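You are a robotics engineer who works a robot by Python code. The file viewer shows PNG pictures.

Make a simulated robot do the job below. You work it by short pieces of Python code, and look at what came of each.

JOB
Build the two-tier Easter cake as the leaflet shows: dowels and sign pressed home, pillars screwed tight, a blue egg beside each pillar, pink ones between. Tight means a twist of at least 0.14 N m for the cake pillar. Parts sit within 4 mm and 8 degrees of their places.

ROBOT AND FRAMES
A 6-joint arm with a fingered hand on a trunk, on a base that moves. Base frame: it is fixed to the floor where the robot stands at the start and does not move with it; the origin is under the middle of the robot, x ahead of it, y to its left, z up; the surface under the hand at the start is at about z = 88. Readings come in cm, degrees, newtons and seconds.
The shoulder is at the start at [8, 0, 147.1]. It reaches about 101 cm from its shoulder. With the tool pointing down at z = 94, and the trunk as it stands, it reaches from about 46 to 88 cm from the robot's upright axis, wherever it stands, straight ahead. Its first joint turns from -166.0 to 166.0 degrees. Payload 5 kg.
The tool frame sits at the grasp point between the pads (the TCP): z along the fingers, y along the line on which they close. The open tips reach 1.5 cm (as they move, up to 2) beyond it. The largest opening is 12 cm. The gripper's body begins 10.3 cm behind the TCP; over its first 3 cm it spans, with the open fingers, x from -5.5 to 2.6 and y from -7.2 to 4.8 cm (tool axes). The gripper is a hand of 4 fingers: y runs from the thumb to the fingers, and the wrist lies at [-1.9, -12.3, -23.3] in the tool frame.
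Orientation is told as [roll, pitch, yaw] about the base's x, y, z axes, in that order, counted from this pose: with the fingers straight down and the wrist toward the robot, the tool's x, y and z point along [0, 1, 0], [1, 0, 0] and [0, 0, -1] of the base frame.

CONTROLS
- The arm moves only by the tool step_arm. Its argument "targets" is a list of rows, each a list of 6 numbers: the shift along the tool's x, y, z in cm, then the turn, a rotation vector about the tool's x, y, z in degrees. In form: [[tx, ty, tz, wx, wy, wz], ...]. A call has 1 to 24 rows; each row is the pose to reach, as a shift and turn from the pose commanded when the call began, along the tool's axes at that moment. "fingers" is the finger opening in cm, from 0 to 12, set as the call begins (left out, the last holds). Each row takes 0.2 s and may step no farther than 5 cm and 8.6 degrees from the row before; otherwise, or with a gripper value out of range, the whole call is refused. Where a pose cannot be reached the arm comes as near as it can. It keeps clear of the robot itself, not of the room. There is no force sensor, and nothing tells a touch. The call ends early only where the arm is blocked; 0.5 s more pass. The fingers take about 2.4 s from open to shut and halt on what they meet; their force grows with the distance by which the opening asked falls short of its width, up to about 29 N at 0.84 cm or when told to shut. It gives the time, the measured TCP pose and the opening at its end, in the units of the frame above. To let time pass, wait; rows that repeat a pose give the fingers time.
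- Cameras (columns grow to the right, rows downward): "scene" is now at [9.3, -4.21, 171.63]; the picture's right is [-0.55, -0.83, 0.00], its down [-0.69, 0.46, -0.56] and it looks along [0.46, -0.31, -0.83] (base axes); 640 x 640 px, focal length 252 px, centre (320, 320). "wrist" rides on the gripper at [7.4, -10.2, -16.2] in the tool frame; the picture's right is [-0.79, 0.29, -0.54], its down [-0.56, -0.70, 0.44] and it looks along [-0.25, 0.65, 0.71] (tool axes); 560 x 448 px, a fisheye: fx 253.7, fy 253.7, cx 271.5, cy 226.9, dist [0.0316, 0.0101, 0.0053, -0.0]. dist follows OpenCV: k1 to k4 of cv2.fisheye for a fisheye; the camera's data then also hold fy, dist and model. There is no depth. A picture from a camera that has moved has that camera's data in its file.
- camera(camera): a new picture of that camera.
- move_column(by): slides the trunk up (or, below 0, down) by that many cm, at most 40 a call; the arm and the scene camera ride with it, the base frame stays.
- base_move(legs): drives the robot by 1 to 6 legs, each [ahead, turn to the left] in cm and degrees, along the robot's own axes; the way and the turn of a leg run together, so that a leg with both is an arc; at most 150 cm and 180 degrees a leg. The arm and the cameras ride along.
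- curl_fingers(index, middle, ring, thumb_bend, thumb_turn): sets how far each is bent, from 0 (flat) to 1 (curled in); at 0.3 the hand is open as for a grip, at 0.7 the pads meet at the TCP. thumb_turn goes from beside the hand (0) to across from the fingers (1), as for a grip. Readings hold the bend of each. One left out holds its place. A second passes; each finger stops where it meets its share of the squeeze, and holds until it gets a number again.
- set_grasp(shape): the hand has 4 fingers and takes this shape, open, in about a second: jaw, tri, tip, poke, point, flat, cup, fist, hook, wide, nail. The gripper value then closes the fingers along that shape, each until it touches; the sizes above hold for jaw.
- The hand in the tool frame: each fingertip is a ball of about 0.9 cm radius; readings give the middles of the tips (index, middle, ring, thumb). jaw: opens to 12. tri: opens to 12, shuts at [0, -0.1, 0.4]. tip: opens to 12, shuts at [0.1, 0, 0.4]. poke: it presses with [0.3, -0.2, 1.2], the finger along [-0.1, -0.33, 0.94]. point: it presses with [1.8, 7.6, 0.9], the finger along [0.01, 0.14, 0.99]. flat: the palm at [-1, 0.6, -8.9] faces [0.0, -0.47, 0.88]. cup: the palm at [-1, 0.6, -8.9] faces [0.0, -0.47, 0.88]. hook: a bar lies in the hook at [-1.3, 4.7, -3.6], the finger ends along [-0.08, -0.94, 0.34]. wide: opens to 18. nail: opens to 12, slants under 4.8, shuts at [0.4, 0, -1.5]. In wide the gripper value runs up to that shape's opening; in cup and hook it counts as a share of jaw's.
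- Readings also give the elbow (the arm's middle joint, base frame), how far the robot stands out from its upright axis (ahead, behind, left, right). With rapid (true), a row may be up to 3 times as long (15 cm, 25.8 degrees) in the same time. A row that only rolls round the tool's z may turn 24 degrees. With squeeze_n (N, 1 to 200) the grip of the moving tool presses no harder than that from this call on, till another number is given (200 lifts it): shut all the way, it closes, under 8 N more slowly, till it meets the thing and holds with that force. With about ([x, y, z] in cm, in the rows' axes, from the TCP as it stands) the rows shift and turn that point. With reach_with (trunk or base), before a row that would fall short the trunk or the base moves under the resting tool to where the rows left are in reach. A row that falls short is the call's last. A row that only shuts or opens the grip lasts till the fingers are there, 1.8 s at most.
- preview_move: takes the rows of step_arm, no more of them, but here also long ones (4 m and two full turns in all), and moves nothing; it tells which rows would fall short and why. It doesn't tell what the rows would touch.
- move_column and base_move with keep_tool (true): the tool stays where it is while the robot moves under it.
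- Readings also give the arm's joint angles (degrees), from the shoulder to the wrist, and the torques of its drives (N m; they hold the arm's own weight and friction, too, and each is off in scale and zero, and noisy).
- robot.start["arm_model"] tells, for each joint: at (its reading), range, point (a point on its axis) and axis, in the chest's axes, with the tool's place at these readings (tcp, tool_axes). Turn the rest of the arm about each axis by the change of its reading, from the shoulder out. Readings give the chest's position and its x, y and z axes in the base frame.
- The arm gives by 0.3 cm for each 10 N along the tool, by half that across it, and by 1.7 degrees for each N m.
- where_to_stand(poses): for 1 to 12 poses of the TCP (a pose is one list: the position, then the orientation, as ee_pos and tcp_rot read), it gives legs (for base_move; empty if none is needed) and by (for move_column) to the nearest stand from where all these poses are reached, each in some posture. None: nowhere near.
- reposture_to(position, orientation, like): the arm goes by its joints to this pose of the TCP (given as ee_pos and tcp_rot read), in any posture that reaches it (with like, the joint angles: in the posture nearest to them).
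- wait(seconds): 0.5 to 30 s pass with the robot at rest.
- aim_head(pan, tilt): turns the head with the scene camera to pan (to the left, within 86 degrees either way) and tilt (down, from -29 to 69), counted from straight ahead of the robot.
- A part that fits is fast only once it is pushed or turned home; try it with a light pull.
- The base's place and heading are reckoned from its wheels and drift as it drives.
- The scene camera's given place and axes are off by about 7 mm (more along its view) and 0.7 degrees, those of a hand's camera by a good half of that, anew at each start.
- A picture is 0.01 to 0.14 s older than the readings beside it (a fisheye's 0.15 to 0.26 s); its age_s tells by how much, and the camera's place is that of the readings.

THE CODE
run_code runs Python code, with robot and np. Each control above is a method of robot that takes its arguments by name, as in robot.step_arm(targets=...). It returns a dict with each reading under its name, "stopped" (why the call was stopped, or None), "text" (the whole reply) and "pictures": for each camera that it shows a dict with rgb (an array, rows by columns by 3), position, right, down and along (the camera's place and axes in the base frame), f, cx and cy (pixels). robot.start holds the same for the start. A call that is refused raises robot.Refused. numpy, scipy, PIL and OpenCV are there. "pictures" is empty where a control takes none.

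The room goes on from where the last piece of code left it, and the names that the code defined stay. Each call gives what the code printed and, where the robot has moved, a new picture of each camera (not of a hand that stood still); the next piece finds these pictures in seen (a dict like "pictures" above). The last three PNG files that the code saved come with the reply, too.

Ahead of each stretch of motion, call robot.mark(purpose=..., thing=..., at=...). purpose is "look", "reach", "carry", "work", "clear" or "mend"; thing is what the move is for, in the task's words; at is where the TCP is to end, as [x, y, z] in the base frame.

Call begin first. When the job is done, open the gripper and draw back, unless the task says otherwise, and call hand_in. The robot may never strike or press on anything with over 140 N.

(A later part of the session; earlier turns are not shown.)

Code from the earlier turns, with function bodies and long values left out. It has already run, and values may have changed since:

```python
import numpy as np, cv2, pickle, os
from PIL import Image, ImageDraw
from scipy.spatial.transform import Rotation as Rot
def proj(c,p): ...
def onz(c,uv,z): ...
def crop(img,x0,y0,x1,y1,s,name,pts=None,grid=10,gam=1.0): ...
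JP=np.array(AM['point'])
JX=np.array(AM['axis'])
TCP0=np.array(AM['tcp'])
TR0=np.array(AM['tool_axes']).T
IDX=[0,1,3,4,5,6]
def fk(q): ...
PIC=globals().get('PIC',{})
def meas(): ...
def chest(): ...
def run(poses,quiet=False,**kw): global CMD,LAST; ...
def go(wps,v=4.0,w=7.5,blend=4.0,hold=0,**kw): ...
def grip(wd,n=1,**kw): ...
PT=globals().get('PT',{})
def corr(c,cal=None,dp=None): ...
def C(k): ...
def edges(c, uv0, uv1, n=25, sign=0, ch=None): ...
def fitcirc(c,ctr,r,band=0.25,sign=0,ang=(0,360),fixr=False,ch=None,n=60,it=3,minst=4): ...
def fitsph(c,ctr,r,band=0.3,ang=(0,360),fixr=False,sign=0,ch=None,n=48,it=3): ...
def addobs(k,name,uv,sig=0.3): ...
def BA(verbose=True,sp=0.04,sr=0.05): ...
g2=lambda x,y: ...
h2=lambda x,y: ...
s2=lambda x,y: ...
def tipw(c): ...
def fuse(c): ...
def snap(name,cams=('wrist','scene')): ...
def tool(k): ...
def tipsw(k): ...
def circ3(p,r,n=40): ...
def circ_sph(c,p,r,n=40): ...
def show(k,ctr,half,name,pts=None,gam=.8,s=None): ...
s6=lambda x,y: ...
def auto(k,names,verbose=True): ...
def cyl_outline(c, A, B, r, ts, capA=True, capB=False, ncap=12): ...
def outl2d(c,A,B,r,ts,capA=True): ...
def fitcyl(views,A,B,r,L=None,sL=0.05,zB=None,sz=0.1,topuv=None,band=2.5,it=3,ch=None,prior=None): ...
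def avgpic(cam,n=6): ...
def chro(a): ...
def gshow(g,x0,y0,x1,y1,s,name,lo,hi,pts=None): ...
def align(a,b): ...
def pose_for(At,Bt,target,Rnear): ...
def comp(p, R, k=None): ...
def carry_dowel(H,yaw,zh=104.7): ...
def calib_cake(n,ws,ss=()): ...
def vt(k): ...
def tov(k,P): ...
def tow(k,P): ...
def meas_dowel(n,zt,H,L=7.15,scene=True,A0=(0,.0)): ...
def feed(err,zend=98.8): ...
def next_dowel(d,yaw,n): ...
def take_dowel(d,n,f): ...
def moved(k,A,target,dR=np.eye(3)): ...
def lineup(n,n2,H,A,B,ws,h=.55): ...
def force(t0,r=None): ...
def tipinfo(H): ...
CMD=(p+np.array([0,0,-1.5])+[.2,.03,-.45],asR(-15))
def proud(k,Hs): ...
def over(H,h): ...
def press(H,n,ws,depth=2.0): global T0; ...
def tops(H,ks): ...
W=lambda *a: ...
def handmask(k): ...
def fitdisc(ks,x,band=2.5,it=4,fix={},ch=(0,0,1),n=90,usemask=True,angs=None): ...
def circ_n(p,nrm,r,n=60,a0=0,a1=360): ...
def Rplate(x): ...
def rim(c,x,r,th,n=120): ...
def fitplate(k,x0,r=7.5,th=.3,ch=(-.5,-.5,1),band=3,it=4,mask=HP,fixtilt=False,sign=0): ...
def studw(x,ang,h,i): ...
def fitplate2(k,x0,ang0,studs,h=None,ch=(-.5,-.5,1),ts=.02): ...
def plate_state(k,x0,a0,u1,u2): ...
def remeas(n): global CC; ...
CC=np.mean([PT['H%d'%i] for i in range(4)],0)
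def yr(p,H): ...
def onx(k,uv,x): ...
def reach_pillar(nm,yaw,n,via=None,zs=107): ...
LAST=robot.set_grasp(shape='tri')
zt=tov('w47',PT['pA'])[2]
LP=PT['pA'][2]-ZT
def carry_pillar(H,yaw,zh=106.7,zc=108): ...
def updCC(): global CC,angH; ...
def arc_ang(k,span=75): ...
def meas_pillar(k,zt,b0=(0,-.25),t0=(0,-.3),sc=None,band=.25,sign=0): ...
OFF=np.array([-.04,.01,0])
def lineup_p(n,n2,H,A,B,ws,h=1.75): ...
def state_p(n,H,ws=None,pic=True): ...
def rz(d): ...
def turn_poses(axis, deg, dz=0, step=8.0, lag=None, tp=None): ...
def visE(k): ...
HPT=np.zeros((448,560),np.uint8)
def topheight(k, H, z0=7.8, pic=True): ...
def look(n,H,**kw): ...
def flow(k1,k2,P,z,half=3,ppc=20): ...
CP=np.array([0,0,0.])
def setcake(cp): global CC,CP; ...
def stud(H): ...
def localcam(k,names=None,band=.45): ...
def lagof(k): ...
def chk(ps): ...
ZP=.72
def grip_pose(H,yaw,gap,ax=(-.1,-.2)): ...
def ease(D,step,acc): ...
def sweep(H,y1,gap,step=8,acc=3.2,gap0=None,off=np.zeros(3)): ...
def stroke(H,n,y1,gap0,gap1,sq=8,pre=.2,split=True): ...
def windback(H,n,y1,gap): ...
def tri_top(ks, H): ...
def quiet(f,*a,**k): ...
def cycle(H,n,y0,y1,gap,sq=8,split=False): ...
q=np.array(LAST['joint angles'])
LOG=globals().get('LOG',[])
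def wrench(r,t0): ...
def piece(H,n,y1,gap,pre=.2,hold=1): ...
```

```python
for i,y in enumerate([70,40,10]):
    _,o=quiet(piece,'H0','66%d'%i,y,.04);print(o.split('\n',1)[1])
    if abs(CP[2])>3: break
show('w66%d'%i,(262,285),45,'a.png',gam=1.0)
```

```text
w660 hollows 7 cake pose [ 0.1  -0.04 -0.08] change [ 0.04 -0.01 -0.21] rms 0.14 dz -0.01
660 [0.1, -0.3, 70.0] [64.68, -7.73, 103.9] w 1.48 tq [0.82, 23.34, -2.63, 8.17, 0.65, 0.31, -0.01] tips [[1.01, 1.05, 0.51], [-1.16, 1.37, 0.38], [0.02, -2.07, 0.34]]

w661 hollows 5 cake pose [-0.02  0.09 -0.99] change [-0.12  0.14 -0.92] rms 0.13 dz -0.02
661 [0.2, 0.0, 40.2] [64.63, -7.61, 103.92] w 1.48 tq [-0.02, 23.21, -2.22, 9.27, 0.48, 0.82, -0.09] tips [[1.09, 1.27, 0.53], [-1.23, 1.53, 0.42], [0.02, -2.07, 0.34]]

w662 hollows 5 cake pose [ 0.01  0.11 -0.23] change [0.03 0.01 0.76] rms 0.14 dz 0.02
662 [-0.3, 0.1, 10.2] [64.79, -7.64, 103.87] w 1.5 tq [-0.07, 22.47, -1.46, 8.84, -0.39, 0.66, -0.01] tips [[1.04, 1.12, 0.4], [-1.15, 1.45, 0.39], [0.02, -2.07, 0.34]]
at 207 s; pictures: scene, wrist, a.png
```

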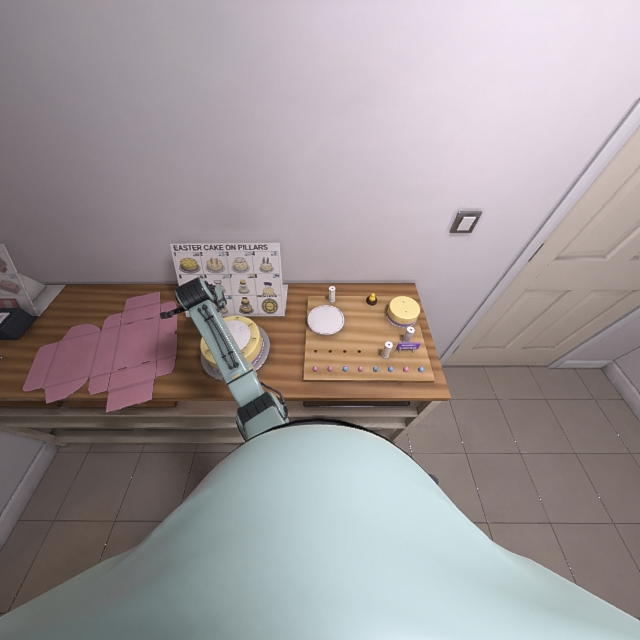

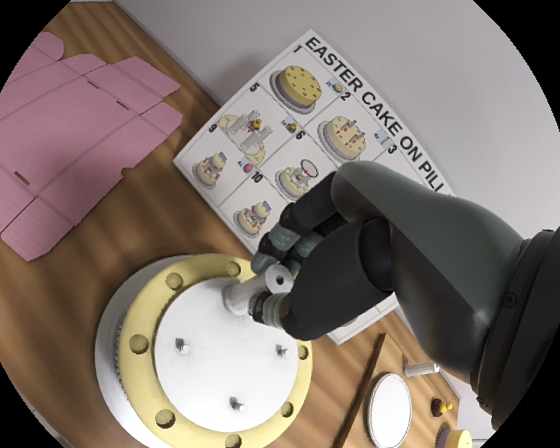

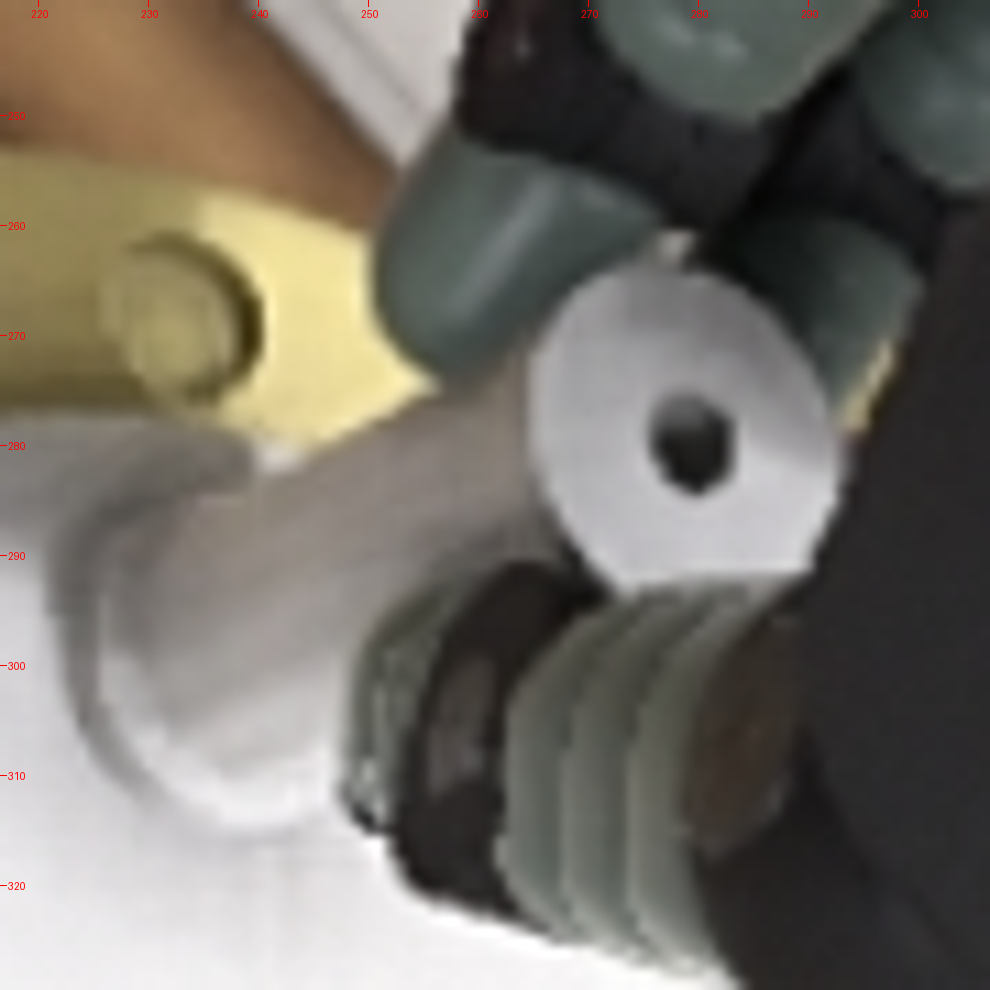

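```python
for i,y in enumerate([-35,-80]):
    _,o=quiet(piece,'H0','67%d'%i,y,.02);print(o.split('\n',1)[1])
    if abs(CP[2])>3: break
ims=[np.array(crop(PIC[k],215,245,305,325,5,None,grid=0)) for k in ['w65','w660','w661','w662','w670','w67%d'%i]]
Image.fromarray(np.vstack([np.hstack(ims[:3]),np.hstack(ims[3:])])).save('a.png')
tri_top(['w65','w660','w661','w662','w670','w67%d'%i],'H0')
```

```text
w670 hollows 5 cake pose [ 0.05  0.07 -0.08] change [ 0.04 -0.04  0.15] rms 0.10 dz 0.06
670 [0.3, -0.3, -34.8] [64.97, -7.57, 103.88] w 1.39 tq [-0.98, 23.77, -1.1, 7.64, -0.4, -0.13, -0.08] tips [[1.18, 1.02, 0.37], [-1.05, 1.67, 0.55], [-0.37, -1.87, 0.3]]

w671 hollows 5 cake pose [-0.06  0.04  0.01] change [-0.11 -0.02  0.1 ] rms 0.14 dz -0.02
671 [0.2, -0.2, -79.7] [65.05, -7.75, 104.3] w 1.1 tq [-0.92, 22.41, -1.65, 4.86, 0.45, -1.97, -0.38] tips [[0.82, 0.23, 0.2], [-0.94, 1.72, 0.54], [0.16, -1.61, 0.31]]

w65 hollows 7 cake pose [ 0.06 -0.03  0.14] change [ 0.12 -0.07  0.12] rms 0.12 dz 0.03
w660 hollows 7 cake pose [ 0.1  -0.04 -0.08] change [ 0.04 -0.01 -0.21] rms 0.14 dz -0.01
w661 hollows 5 cake pose [-0.02  0.09 -0.99] change [-0.12  0.14 -0.92] rms 0.13 dz -0.02
w662 hollows 5 cake pose [ 0.01  0.11 -0.23] change [0.03 0.01 0.76] rms 0.14 dz 0.02
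w670 hollows 5 cake pose [ 0.05  0.07 -0.08] change [ 0.04 -0.04  0.15] rms 0.10 dz 0.06
w671 hollows 5 cake pose [-0.06  0.04  0.01] change [-0.11 -0.02  0.1 ] rms 0.14 dz -0.02
['w65', 'w660', 'w661', 'w662', 'w670', 'w671'] top offset [-0.03 -0.04] gap 0.070 [array([-1., -1.]), array([-0.8, -0.9]), array([0.3, 0.1]), array([0.4, 0.1]), array([-0.2, -0.7]), array([-0.5, -1.3])]
at 211 s; pictures: scene, wrist, a.png
```

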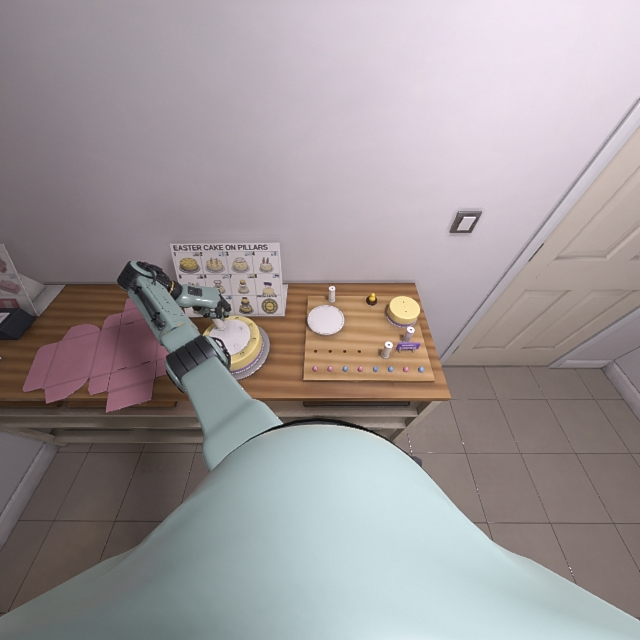

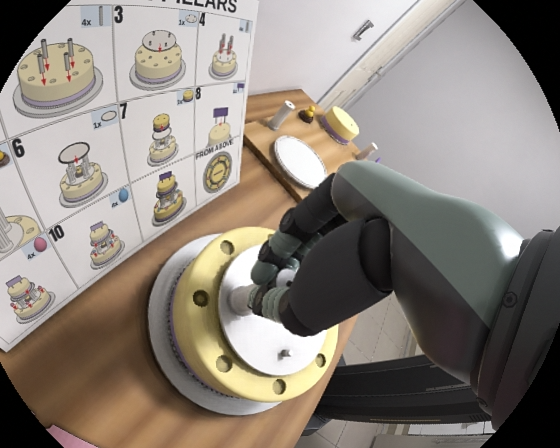

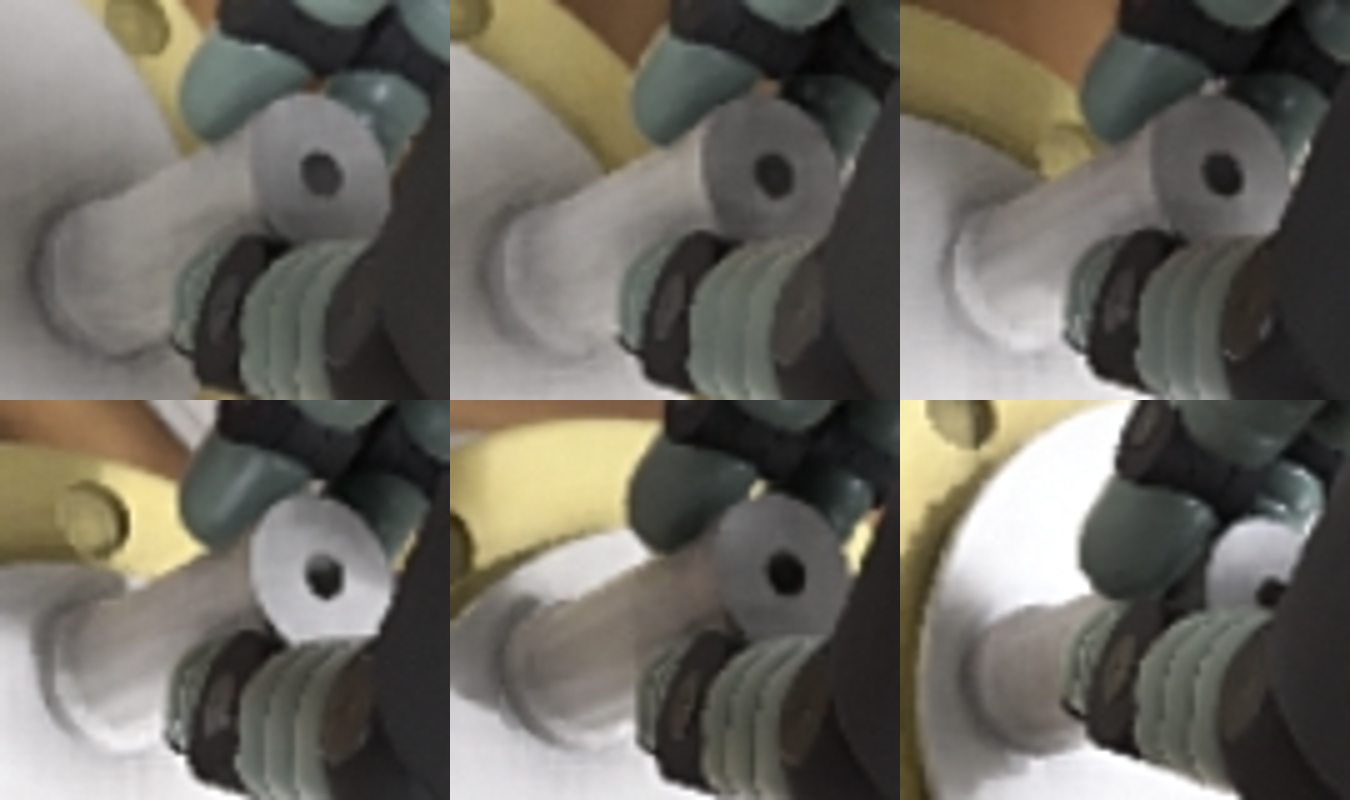

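```python
def tq(n=4):
    global LAST
    out=[]
    for i in range(n):
        LAST=robot.wait(seconds=.5);out.append(LAST['joint torques'])
    out=np.array(out);print('mean',out.mean(0),'sd',out.std(0,ddof=1));return out.mean(0)
TL=tq(4);print(LAST['ee_pos'],LAST['tcp_rot'],LAST['fingertips'],LAST['bend'],CMD[0])
snap('68');localcam('w68')
show('w68',(262,285),45,'a.png',gam=1.0)
show('s68',stud('H0')+[0,0,4],22,'b.png',gam=1)
print(tov('w68',stud('H0')+[0,0,LP]))
```

```text
mean [-2.23 23.49 -2.06  5.61  0.45 -1.38 -0.46] sd [0.63 0.93 0.64 0.92 0.15 0.34 0.06]
[65.05, -7.77, 104.33] [0.4, -0.2, -80.0] [[1.05, 0.2, 0.15], [-1.13, 1.54, 0.53], [-3.32, -0.43, -7.74], [0.17, -1.41, 0.29]] [0.72, 0.66, 1.0, 0.66, 1.0] [ 64.92  -7.79 104.03]
w68 hollows 5 cake pose [ 0.02  0.01 -0.03] change [ 0.08 -0.03 -0.04] rms 0.16 dz -0.09
[-0.33 -0.24 -0.65]
at 213 s; pictures: scene, wrist, a.png, b.png
```

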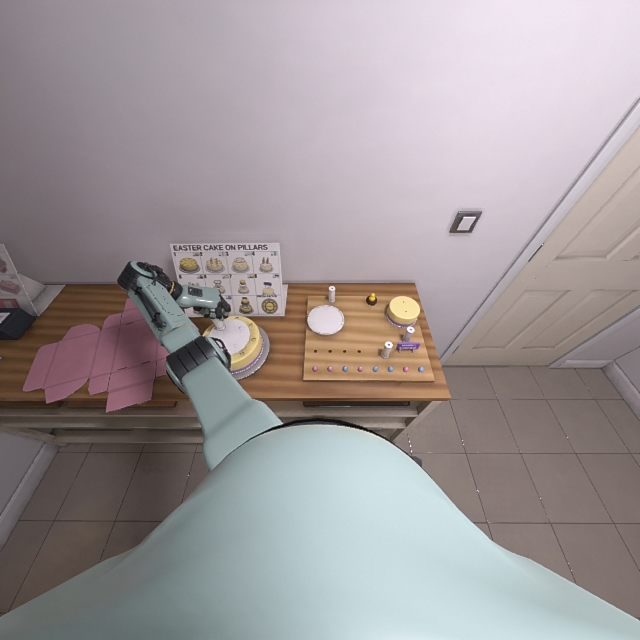

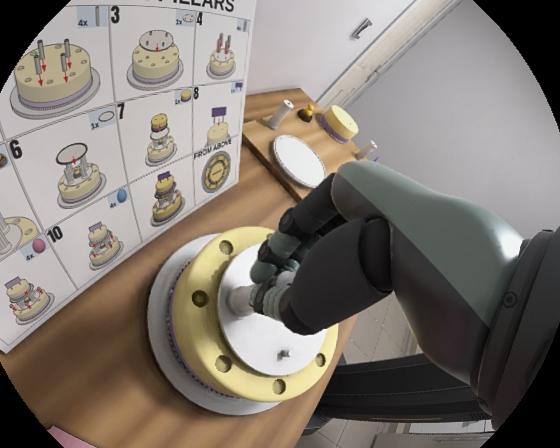

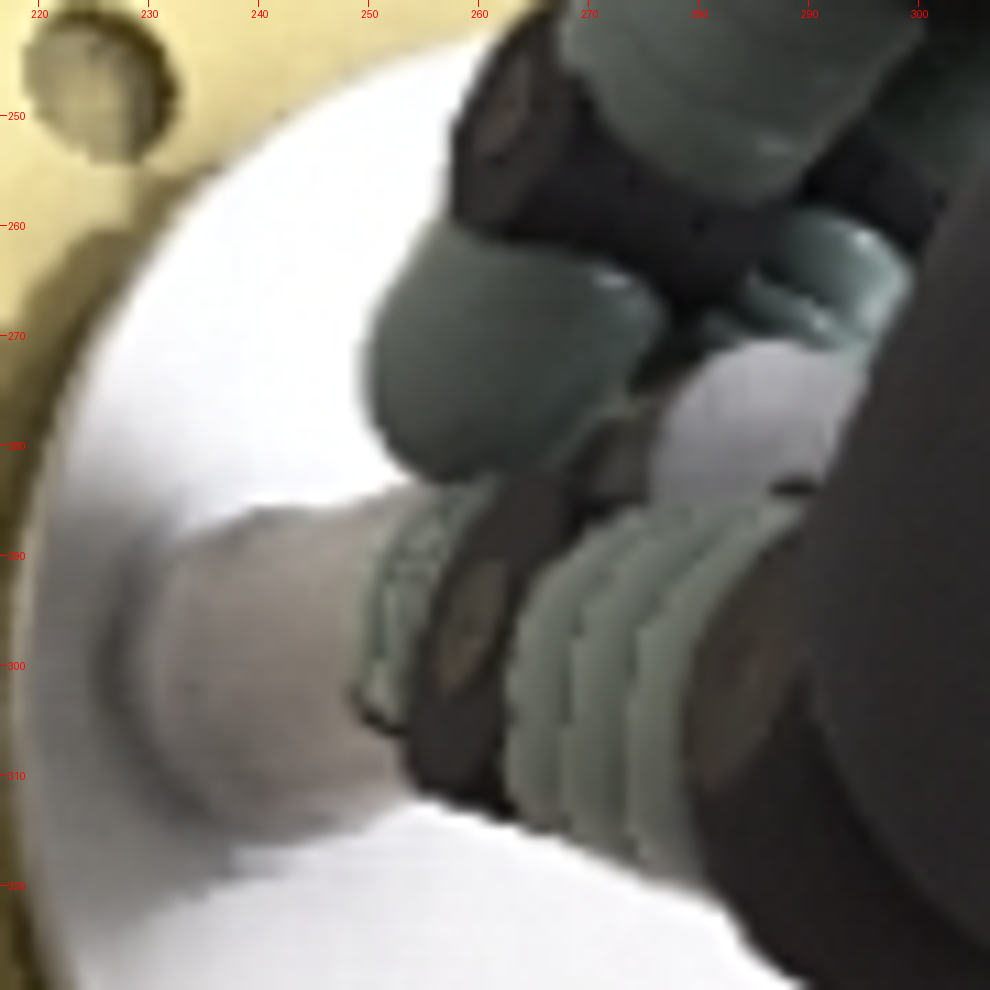

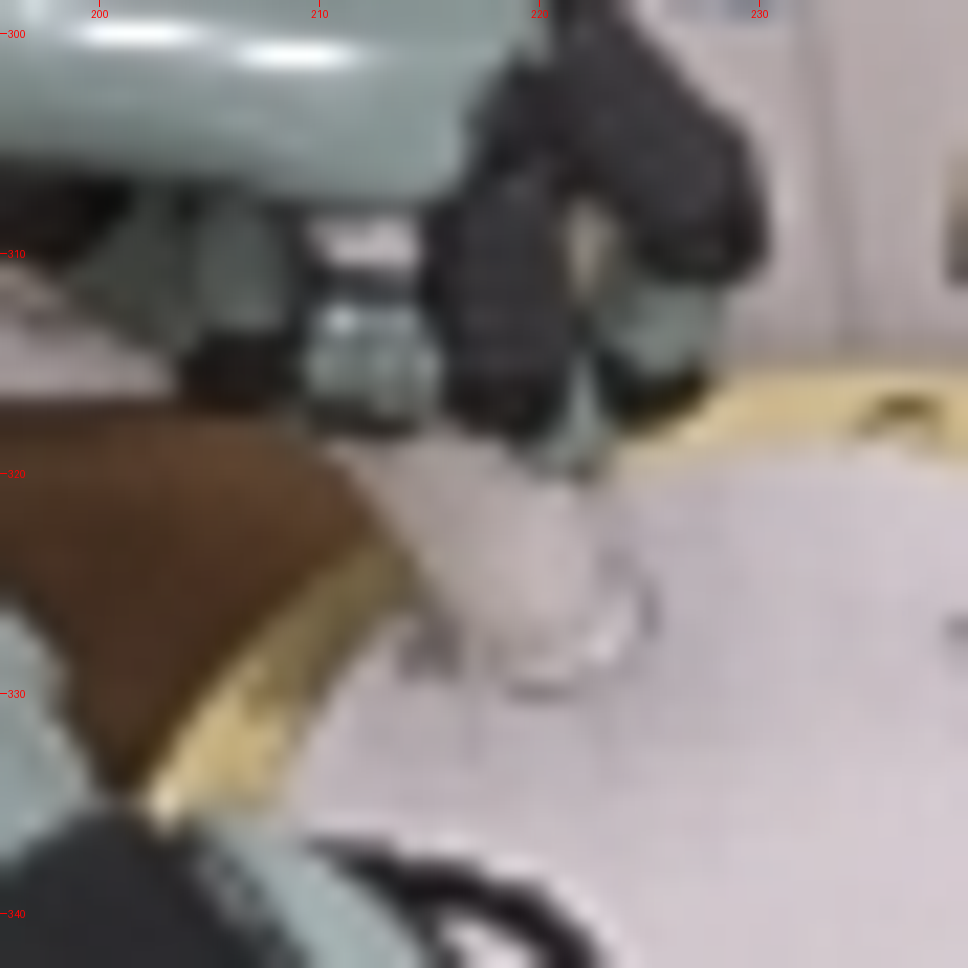

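```python
c=C('w68');print('top under load',onz(c,[289.5,285.5],stud('H0')[2]+LP)-stud('H0'),tov('w68',onz(c,[289.5,285.5],stud('H0')[2]+LP)))
RL=LAST
grip(3.6,n=2,quiet=True)
TU=tq(3);print(LAST['ee_pos'],LAST['tcp_rot'])
J=wrench(LAST,None);w=1/np.array([.7,.9,.6,.3,.2,.06])
dt=(TL-TU)[IDX];W=np.linalg.solve(J,dt);Rm=meas()[1];cR=chest()[1]
print('dt',dt,'F tool',Rm.T@cR@W[:3],'M tool',Rm.T@cR@W[3:])
print('sd',np.sqrt(np.diag(np.linalg.inv((J*w[:,None]).T@(J*w[:,None])))*(1/3+1/4)))
look('69','H0')
tri_top(['w63b','w69'],'H0')
```

```text
top under load [-0.96 -0.28  7.61] [-1.32 -0.13 -0.66]
mean [-0.39 28.89 -1.51  8.26 -1.1  -0.4   0.01] sd [0.4  0.23 0.44 0.36 0.05 0.05 0.03]
[64.84, -7.63, 104.0] [0.1, -0.1, -79.9]
dt [-1.84 -5.4  -2.65  1.55 -0.98 -0.47] F tool [-4.85 -1.31  5.57] M tool [ 0.14 -0.14 -0.12]
sd [4.24 3.95 1.37 1.04 0.93 0.69]
w69 hollows 5 cake pose [ 0.03  0.01 -0.1 ] change [ 0.01 -0.   -0.07] rms 0.14 dz -0.03
  gap by sight 0.07 side px [-0.3  -0.57] r 0.37 | gap by hand -0.12 top vt [-0.22  0.04 -0.86] tips [[1.24, 2.73, 0.45], [-1.11, 2.73, 0.48], [0.03, -3.02, 0.44]] tq [-1.05, -0.35, -0.01]
w63b hollows 6 cake pose [ 0.13 -0.09  0.48] change [ 0.09 -0.1   0.58] rms 0.12 dz -0.03
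w69 hollows 5 cake pose [ 0.04  0.   -0.1 ] change [-0.09  0.09 -0.58] rms 0.14 dz -0.03
['w63b', 'w69'] top offset [-0.05  0.04] gap 0.090 [array([0. , 0.1]), array([0.1, 0.1])]
at 216 s; pictures: scene, wrist, a.png
```

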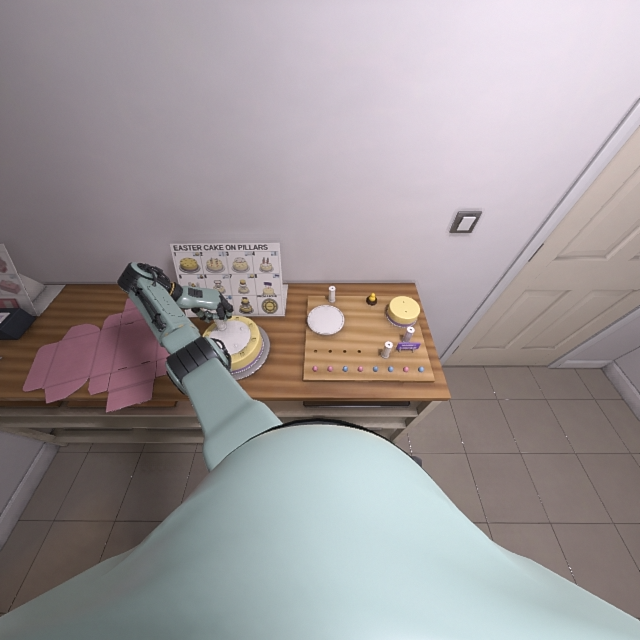

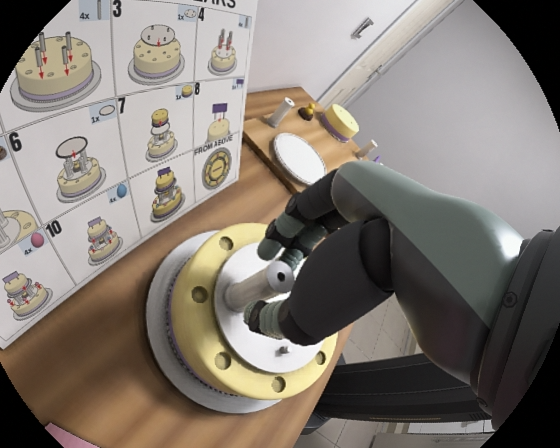

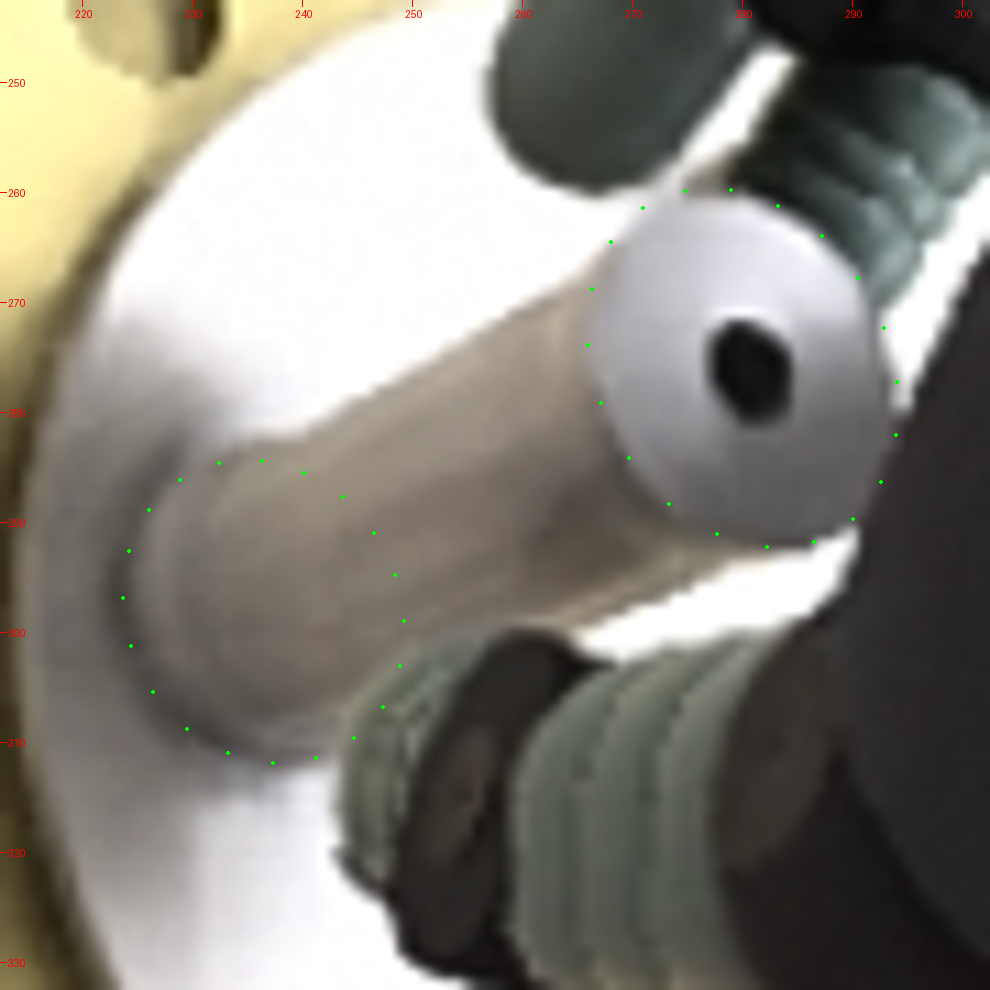

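```python
for k in ['w56','w60','w63a','w65','w662','w670','w671','w68','w69']:
    quiet(localcam,k)
    x,sd,e,mad=fitplate(k,np.r_[CC[:2]+OFF[:2],CC[2]+ZP,0,0],mask=HPT)
    print(k,x-np.r_[CC,0,0],sd,'%.2f'%mad,len(e))
quiet(localcam,'w69')
a=crop(PIC['w68'],190,210,340,390,4,None);b=crop(PIC['w69'],190,210,340,390,4,None)
Image.fromarray(np.hstack([np.array(a),np.array(b)])).save('a.png')
```

```text
w56 [ 0.01 -0.    0.77  1.82 -1.15] [0.01 0.01 0.03 0.42 0.26] 0.17 70
w60 [ 0.03 -0.02  0.75  2.01 -0.49] [0.01 0.02 0.03 0.43 0.25] 0.18 69
w63a [-0.04 -0.02  0.71  1.96 -0.27] [0.01 0.02 0.04 0.51 0.27] 0.25 69
w65 [ 0.06  0.02  0.75 -0.28  0.47] [0.01 0.01 0.02 0.21 0.25] 0.09 102
w662 [-0.02  0.01  0.79  0.43  1.08] [0.01 0.01 0.02 0.22 0.26] 0.14 92
w670 [-0.04  0.    0.99  1.04 -1.9 ] [0.01 0.02 0.05 0.21 0.42] 0.22 80
w671 [-0.14 -0.03  1.01  1.44 -4.49] [0.01 0.02 0.04 0.44 0.25] 0.17 69
w68 [-0.15  0.04  1.23 -0.74 -5.95] [0.01 0.02 0.05 0.43 0.26] 0.17 70
w69 [-0.07 -0.07  0.7   2.84 -0.11] [0.02 0.02 0.03 0.47 0.23] 0.18 69
at 216 s; pictures: a.png
```

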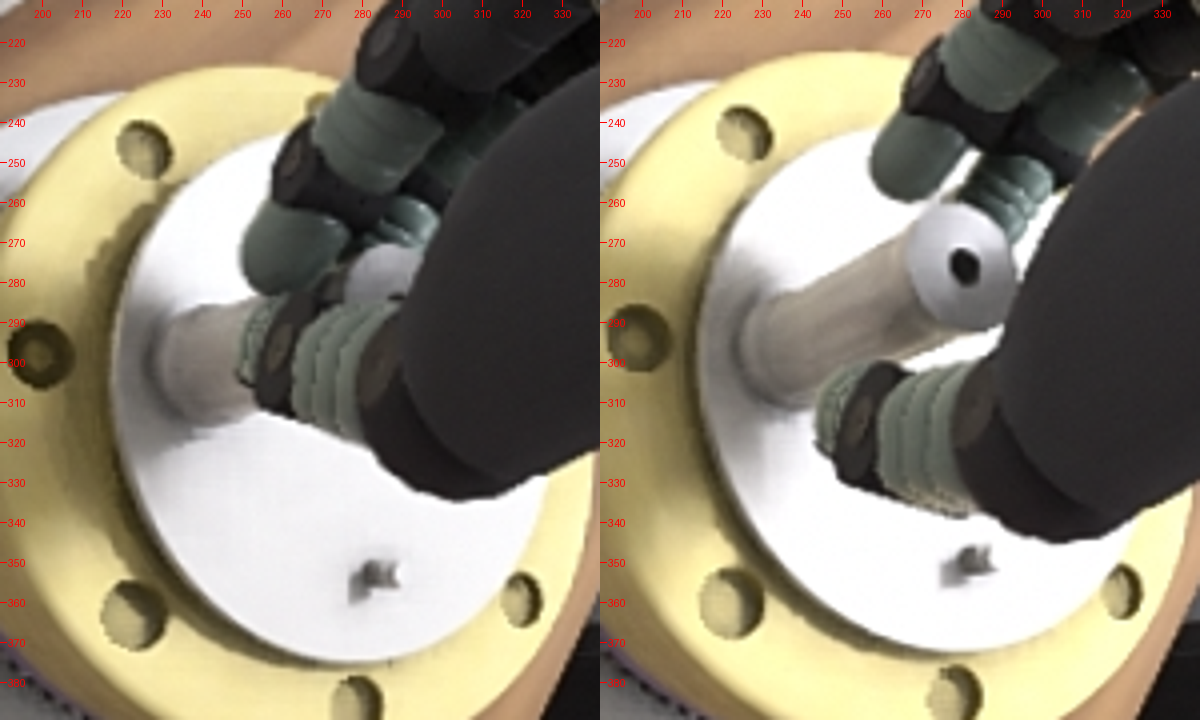

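```python
def patchpos(k,k0,box,r=12):
    x0,y0,x1,y1=box
    def g(k):
        a=cv2.GaussianBlur(PIC[k]['rgb'].astype(np.float32).mean(2),(0,0),.7);a=np.log(a+15);return a-cv2.GaussianBlur(a,(0,0),3)
    T=g(k0)[y0:y1,x0:x1];S=g(k)[y0-r:y1+r,x0-r:x1+r];m=cv2.matchTemplate(S,T,cv2.TM_CCOEFF_NORMED)
    j,i=np.unravel_index(m[1:-1,1:-1].argmax(),m[1:-1,1:-1].shape);j+=1;i+=1
    sub=lambda a,b,c:.5*(a-c)/(a-2*b+c)
    return np.array([i-r+sub(*m[j,i-1:i+2]),j-r+sub(*m[j-1:j+2,i])]),m[j,i]
def xy_shift(k,k0,box,P):
    d,s=patchpos(k,k0,box);c=C(k0);u=proj(c,tow(k0,P));Jm=np.array([proj(c,tow(k0,np.array(P)+e*.1))-u for e in np.eye(3)[:2]]).T*10
    return np.linalg.solve(Jm,d),s
def gauge(k,k0,H):
    th,s1=xy_shift(k,k0,(251,293,282,318),[0.3,-3,-1.3]);ix,s2=xy_shift(k,k0,(254,240,284,268),[1.6,2.4,-1])
    c=C(k);ft=fitcirc(c,tow(k,[-.15,-.25,zt]),.37,band=.3,sign=1,it=5,minst=1.5)
    x,sd,e,mad=fitplate(k,np.r_[CC[:2]+OFF[:2],CC[2]+ZP,0,0],mask=HPT)
    print('   thumb',th,'%.2f'%s1,'index',ix,'%.2f'%s2,'top vt',tov(k,ft['c'])[:2],'lean',(onz(c,ft['uv'],stud(H)[2]+LP+.07)-stud(H))[:2],'plate',x[2:]-[CC[2],0,0],'cake',CP)
    return th,ix
for k in ['w660','w661','w662','w670','w671']:
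    quiet(localcam,k);gauge(k,'w65','H0')
quiet(localcam,'w69')
def tighten_pose(H,y,y0,gap,pre,comp=.7):
    p,R=grip_pose(H,y,gap-pre);return p+R@np.array([comp*np.radians(y0-y),0,0]),R
def tpiece(H,n,y,y0,k0,pre=.4,comp=.7,gap=.05):
    go([tighten_pose(H,y,y0,gap,pre,comp)],w=5,hold=1,quiet=True)
    snap(n,('wrist',));quiet(localcam,'w'+n)
    LOG.append((n,H,{k:LAST[k] for k in ['ee_pos','tcp_rot','joint angles','joint torques','fingertips','gripper_width','bend']}))
    print(n,LAST['tcp_rot'],'tq',LAST['joint torques'],'tips',LAST['fingertips'][:2]+LAST['fingertips'][3:]);return gauge('w'+n,k0,H)
robot.mark(purpose="work",thing="pillar",at=[64.7,-7.8,104.0])
windback('H0','70',-45,.05)
grip(0,squeeze_n=24,n=2,quiet=True);snap('71',('wrist',));quiet(localcam,'w71');print(LAST['joint torques'],LAST['fingertips']);gauge('w71','w65','H0')
tpiece('H0','72',-55,-45,'w71')
```

```text
thumb [ 0.05 -0.03] 0.92 index [ 0.   -0.03] 0.83 top vt [-0.2  -0.31] lean [ 0.05 -0.09] plate [0.74 0.24 0.5 ] cake [ 0.1  -0.04 -0.08]
   thumb [0.09 0.03] 0.91 index [ 0.01 -0.  ] 0.82 top vt [-0.17 -0.3 ] lean [-0.05 -0.02] plate [ 0.79 -0.08  0.47] cake [-0.02  0.09 -0.99]
   thumb [ 0.08 -0.01] 0.83 index [-0.03 -0.04] 0.72 top vt [-0.2  -0.31] lean [-0.05 -0.01] plate [0.79 0.43 1.09] cake [ 0.01  0.11 -0.23]
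   thumb [-0.13  0.14] 0.87 index [-0.01 -0.1 ] 0.64 top vt [-0.39 -0.15] lean [-0.09 -0.04] plate [ 0.99  1.04 -1.9 ] cake [ 0.05  0.07 -0.08]
   thumb [0.26 0.43] 0.91 index [-0.34 -0.72] 0.60 top vt [-0.22 -0.54] lean [0.1  0.28] plate [ 1.01  1.44 -4.49] cake [-0.06  0.04  0.01]
rows 5 err 0.00 step 12 margin 4 [ -43.   40.    0.   71.  -37. -102.   70.]
w70 hollows 5 cake pose [-0.02  0.03 -0.1 ] change [-0.05  0.02  0.  ] rms 0.09 dz -0.08
  gap by sight 0.01 side px [-0.25 -0.48] r 0.36 | gap by hand 0.07 top vt [-0.03 -0.2  -0.87] tips [[1.24, 2.73, 0.45], [-1.11, 2.73, 0.48], [0.03, -3.02, 0.44]] tq [-1.08, 0.29, 0.05]
[-0.5, 26.35, -1.81, 8.96, -1.13, 0.26, -0.04] [[1.06, 1.62, 0.43], [-1.2, 1.69, 0.49], [-3.31, -0.81, -7.07], [0.1, -1.79, 0.33]]
   thumb [0.12 0.27] 0.91 index [-0.01  0.47] 0.51 top vt [-0.11 -0.07] lean [ 0.02 -0.11] plate [ 1.11  1.82 -1.85] cake [-0.05 -0.01 -0.05]
72 [-0.2, -0.6, -54.8] tq [-1.5, 23.42, -1.97, 6.71, -0.11, 0.04, 0.03] tips [[1.0, 1.43, 0.4], [-1.17, 1.67, 0.43], [-0.27, -1.78, 0.3]]
   thumb [-0.2  0.1] 0.89 index [ 0.01 -0.16] 0.80 top vt [-0.23 -0.03] lean [ 0.06 -0.03] plate [ 0.87  1.02 -1.06] cake [-0.03 -0.02 -0.05]
at 221 s; pictures: scene, wrist, a.png
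```

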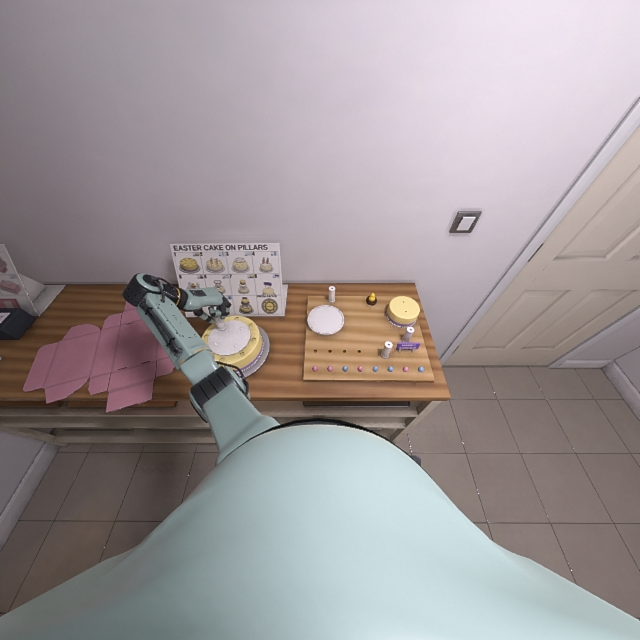

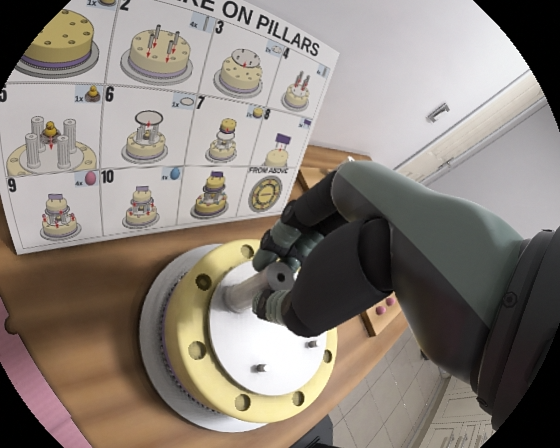

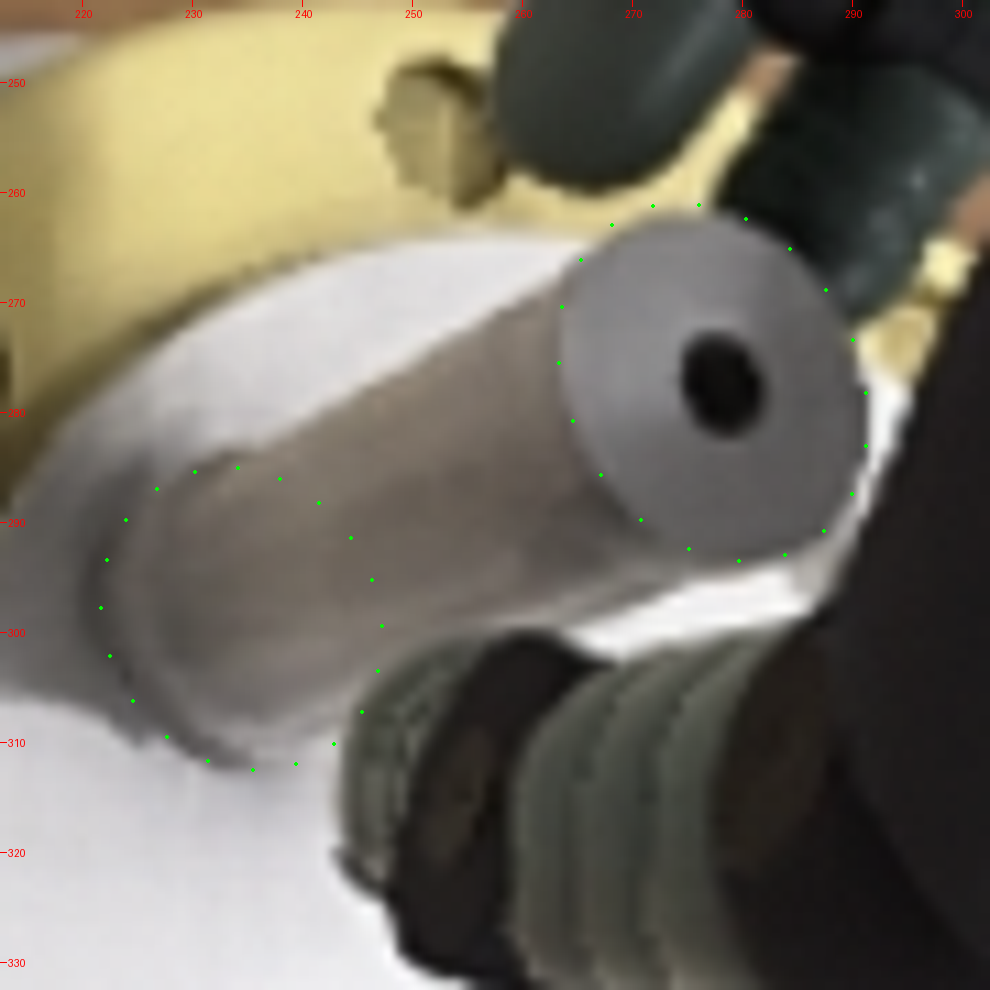

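```python
tpiece('H0','73',-64,-45,'w71')
ims=[np.array(crop(PIC[k],215,235,305,325,5,None,grid=0)) for k in ['w71','w72','w73']]
Image.fromarray(np.hstack(ims)).save('a.png')
```

```text
73 [0.0, -0.4, -63.3] tq [-0.62, 24.32, -1.99, 7.42, -0.24, -0.22, 0.15] tips [[1.06, 1.33, 0.37], [-1.17, 1.67, 0.43], [-0.27, -1.78, 0.3]]
   thumb [-0.2  0.1] 0.87 index [-0.   -0.23] 0.68 top vt [-0.34 -0.07] lean [ 0.05 -0.02] plate [ 0.84  0.14 -1.13] cake [0.04 0.07 0.08]
at 222 s; pictures: scene, wrist, a.png
```

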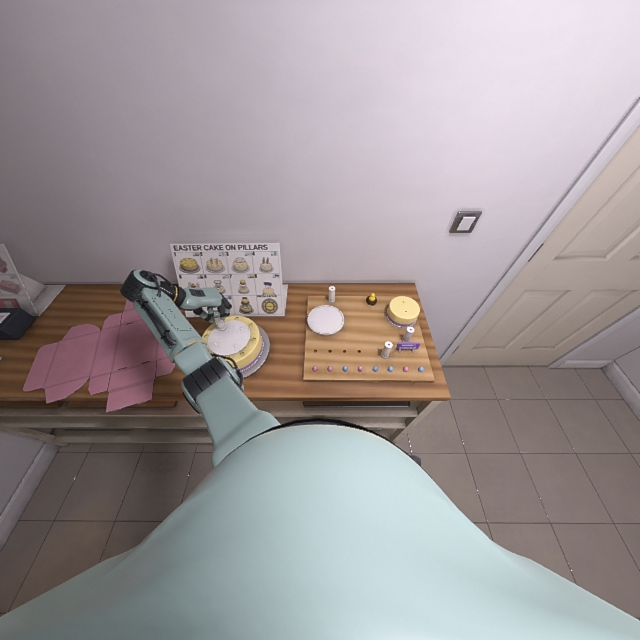

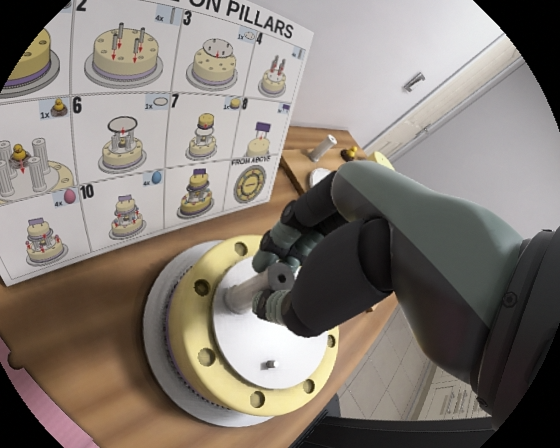

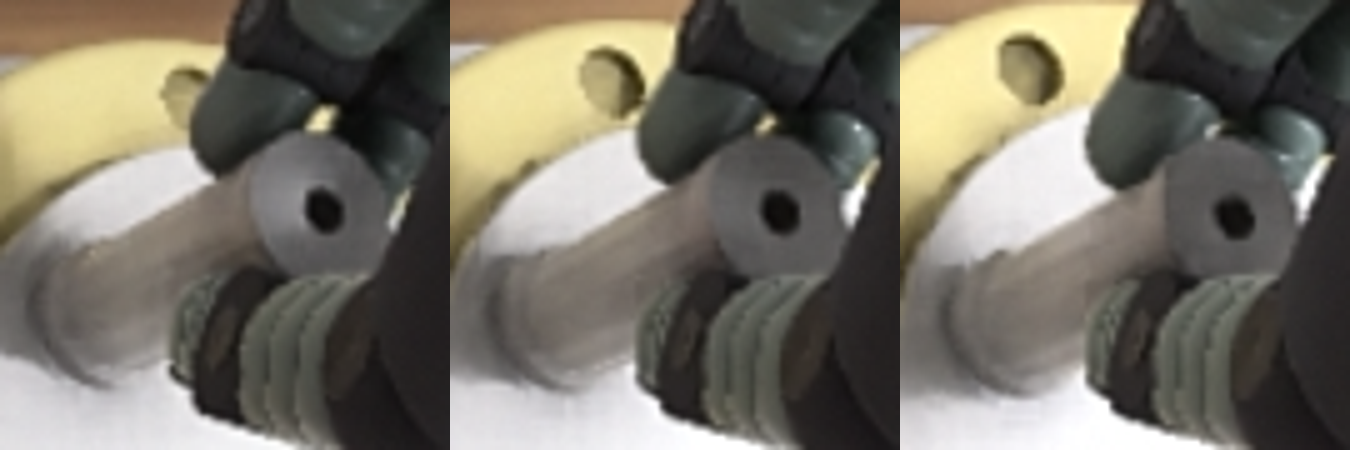

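```python
TL=(tq(3)*3+np.array(LOG[-1][2]['joint torques']))/4
robot.mark(purpose="clear",thing="pillar",at=[float(v) for v in CMD[0]])
grip(4.6,n=2,quiet=True);t1=np.array(LAST['joint torques'])
TU=(tq(2)*2+t1)/3
SN=np.array([.6,.7,.55,.2,.2,.055])
def twist(TL,TU,fr=np.array([1.,1.2,.8,.3,.2,.04])):
    J=wrench(LAST,None);Rm=chest()[1].T@meas()[1];A=np.c_[J[:,:3]@Rm,J[:,3:]@Rm];dt=(TL-TU)[IDX]
    sg=np.sqrt(SN**2*.58+fr**2);pr=np.array([20,20,20,.03,.03,1])
    M=np.vstack([A/sg[:,None],np.diag(1/pr)]);x=np.linalg.lstsq(M,np.r_[dt/sg,np.zeros(6)],rcond=None)[0]
    print('dt',dt,'F',x[:3],'M',x[3:],'sd',np.sqrt(np.diag(np.linalg.inv(M.T@M))));print(A)
twist(TL,TU)
look('74','H0');gauge('w74','w69','H0')
```

```text
mean [-0.55 24.16 -1.7   6.96 -0.32 -0.06  0.19] sd [0.09 0.2  0.47 0.41 0.05 0.04 0.03]
mean [-0.2  27.73 -2.1   9.02 -1.16 -0.07  0.01] sd [0.48 0.39 0.56 0.3  0.   0.04 0.02]
dt [-0.25 -3.45 -1.89  0.88 -0.06  0.18] F [ 0.8  -0.91  5.97] M [0.   0.   0.28] sd [0.93 1.19 1.59 0.03 0.03 0.08]
[[-0.01  0.67  0.    0.   -0.    1.  ]
 [ 0.43 -0.07 -0.66  0.17  0.98  0.  ]
 [ 0.18 -0.03 -0.34  0.17  0.98  0.  ]
 [-0.01 -0.23  0.12  0.96 -0.17 -0.24]
 [ 0.26 -0.01 -0.02 -0.01  0.8  -0.6 ]
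 [ 0.04  0.02 -0.01 -0.    0.6   0.8 ]]
w74 hollows 5 cake pose [-0.01 -0.   -0.06] change [-0.04 -0.07 -0.14] rms 0.10 dz 0.01
  gap by sight 0.07 side px [0.43 0.87] r 0.36 | gap by hand -0.44 top vt [-0.49  0.17 -0.86] tips [[1.22, 3.22, 0.52], [-1.21, 3.21, 0.49], [-0.03, -3.31, 0.38]] tq [-1.16, -0.09, 0.02]
   thumb [-0.04 -0.39] 0.88 index [-0.    0.45] 0.77 top vt [-0.11 -0.22] lean [0.23 0.49] plate [ 0.81  1.5  -0.63] cake [-0.01 -0.   -0.06]
at 227 s; pictures: scene, wrist, a.png
```

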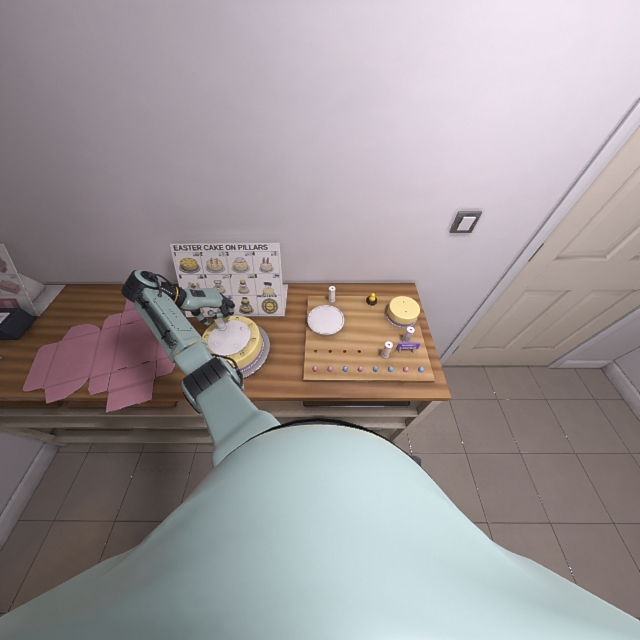

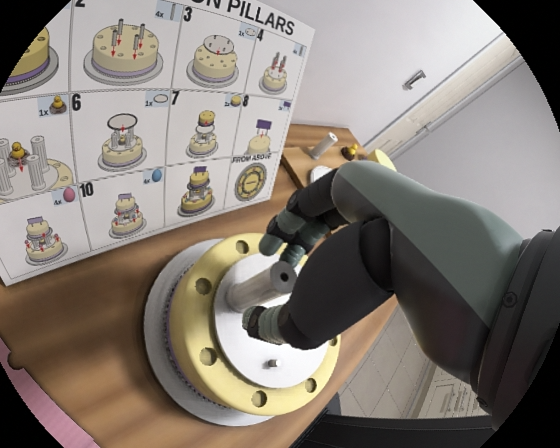

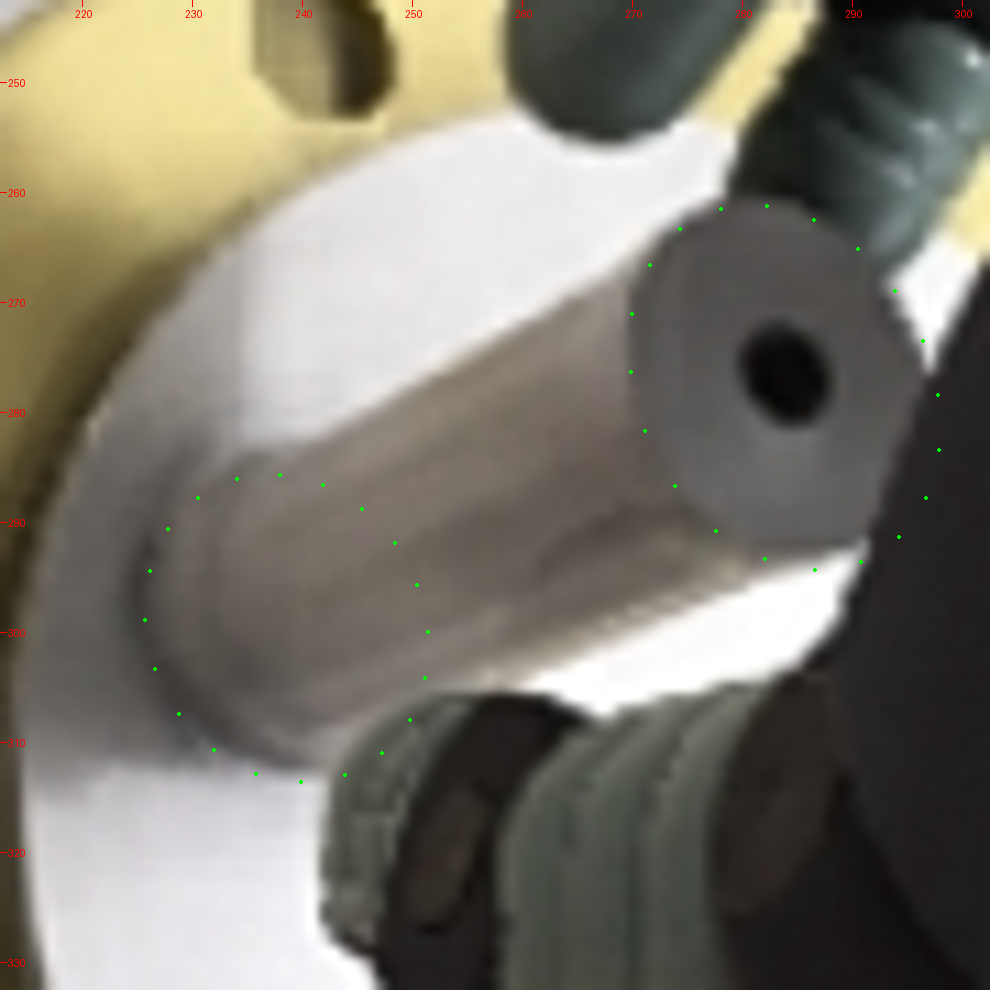

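```python
for H in [147,150,152,154,156]:
    print(H,[ (n,yr(np.r_[PT[n][:2],104.2],H)) for n in ['H3','H1','H2']],[(n,yr(np.r_[PT[n][:2],96.4],H)) for n in ['pB','pC','pD']])
```

```text
147 [('H3', [-50, 120]), ('H1', [-60, 120]), ('H2', [-46, 99])] [('pB', [-118, 62]), ('pC', [-153, 57]), ('pD', [-66, 29])]
150 [('H3', [-55, 135]), ('H1', [-70, 135]), ('H2', [-51, 109])] [('pB', [-123, 72]), ('pC', [-148, 52]), ('pD', [-61, 19])]
152 [('H3', [-60, 150]), ('H1', [-80, 130]), ('H2', [-56, 114])] [('pB', [-133, 82]), ('pC', [-143, 47]), ('pD', [-56, 14])]
154 [('H3', [-70, 145]), ('H1', [-105, 125]), ('H2', [-61, 124])] [('pB', [-138, 112]), ('pC', [-138, 42]), ('pD', [-46, 9])]
156 [('H3', [-100, 140]), ('H1', [-100, 120]), ('H2', [-66, 129])] [('pB', [-153, 102]), ('pC', [-133, 37]), ('pD', [-36, -6])]
at 227 s; pictures: none, as the robot has not moved
```

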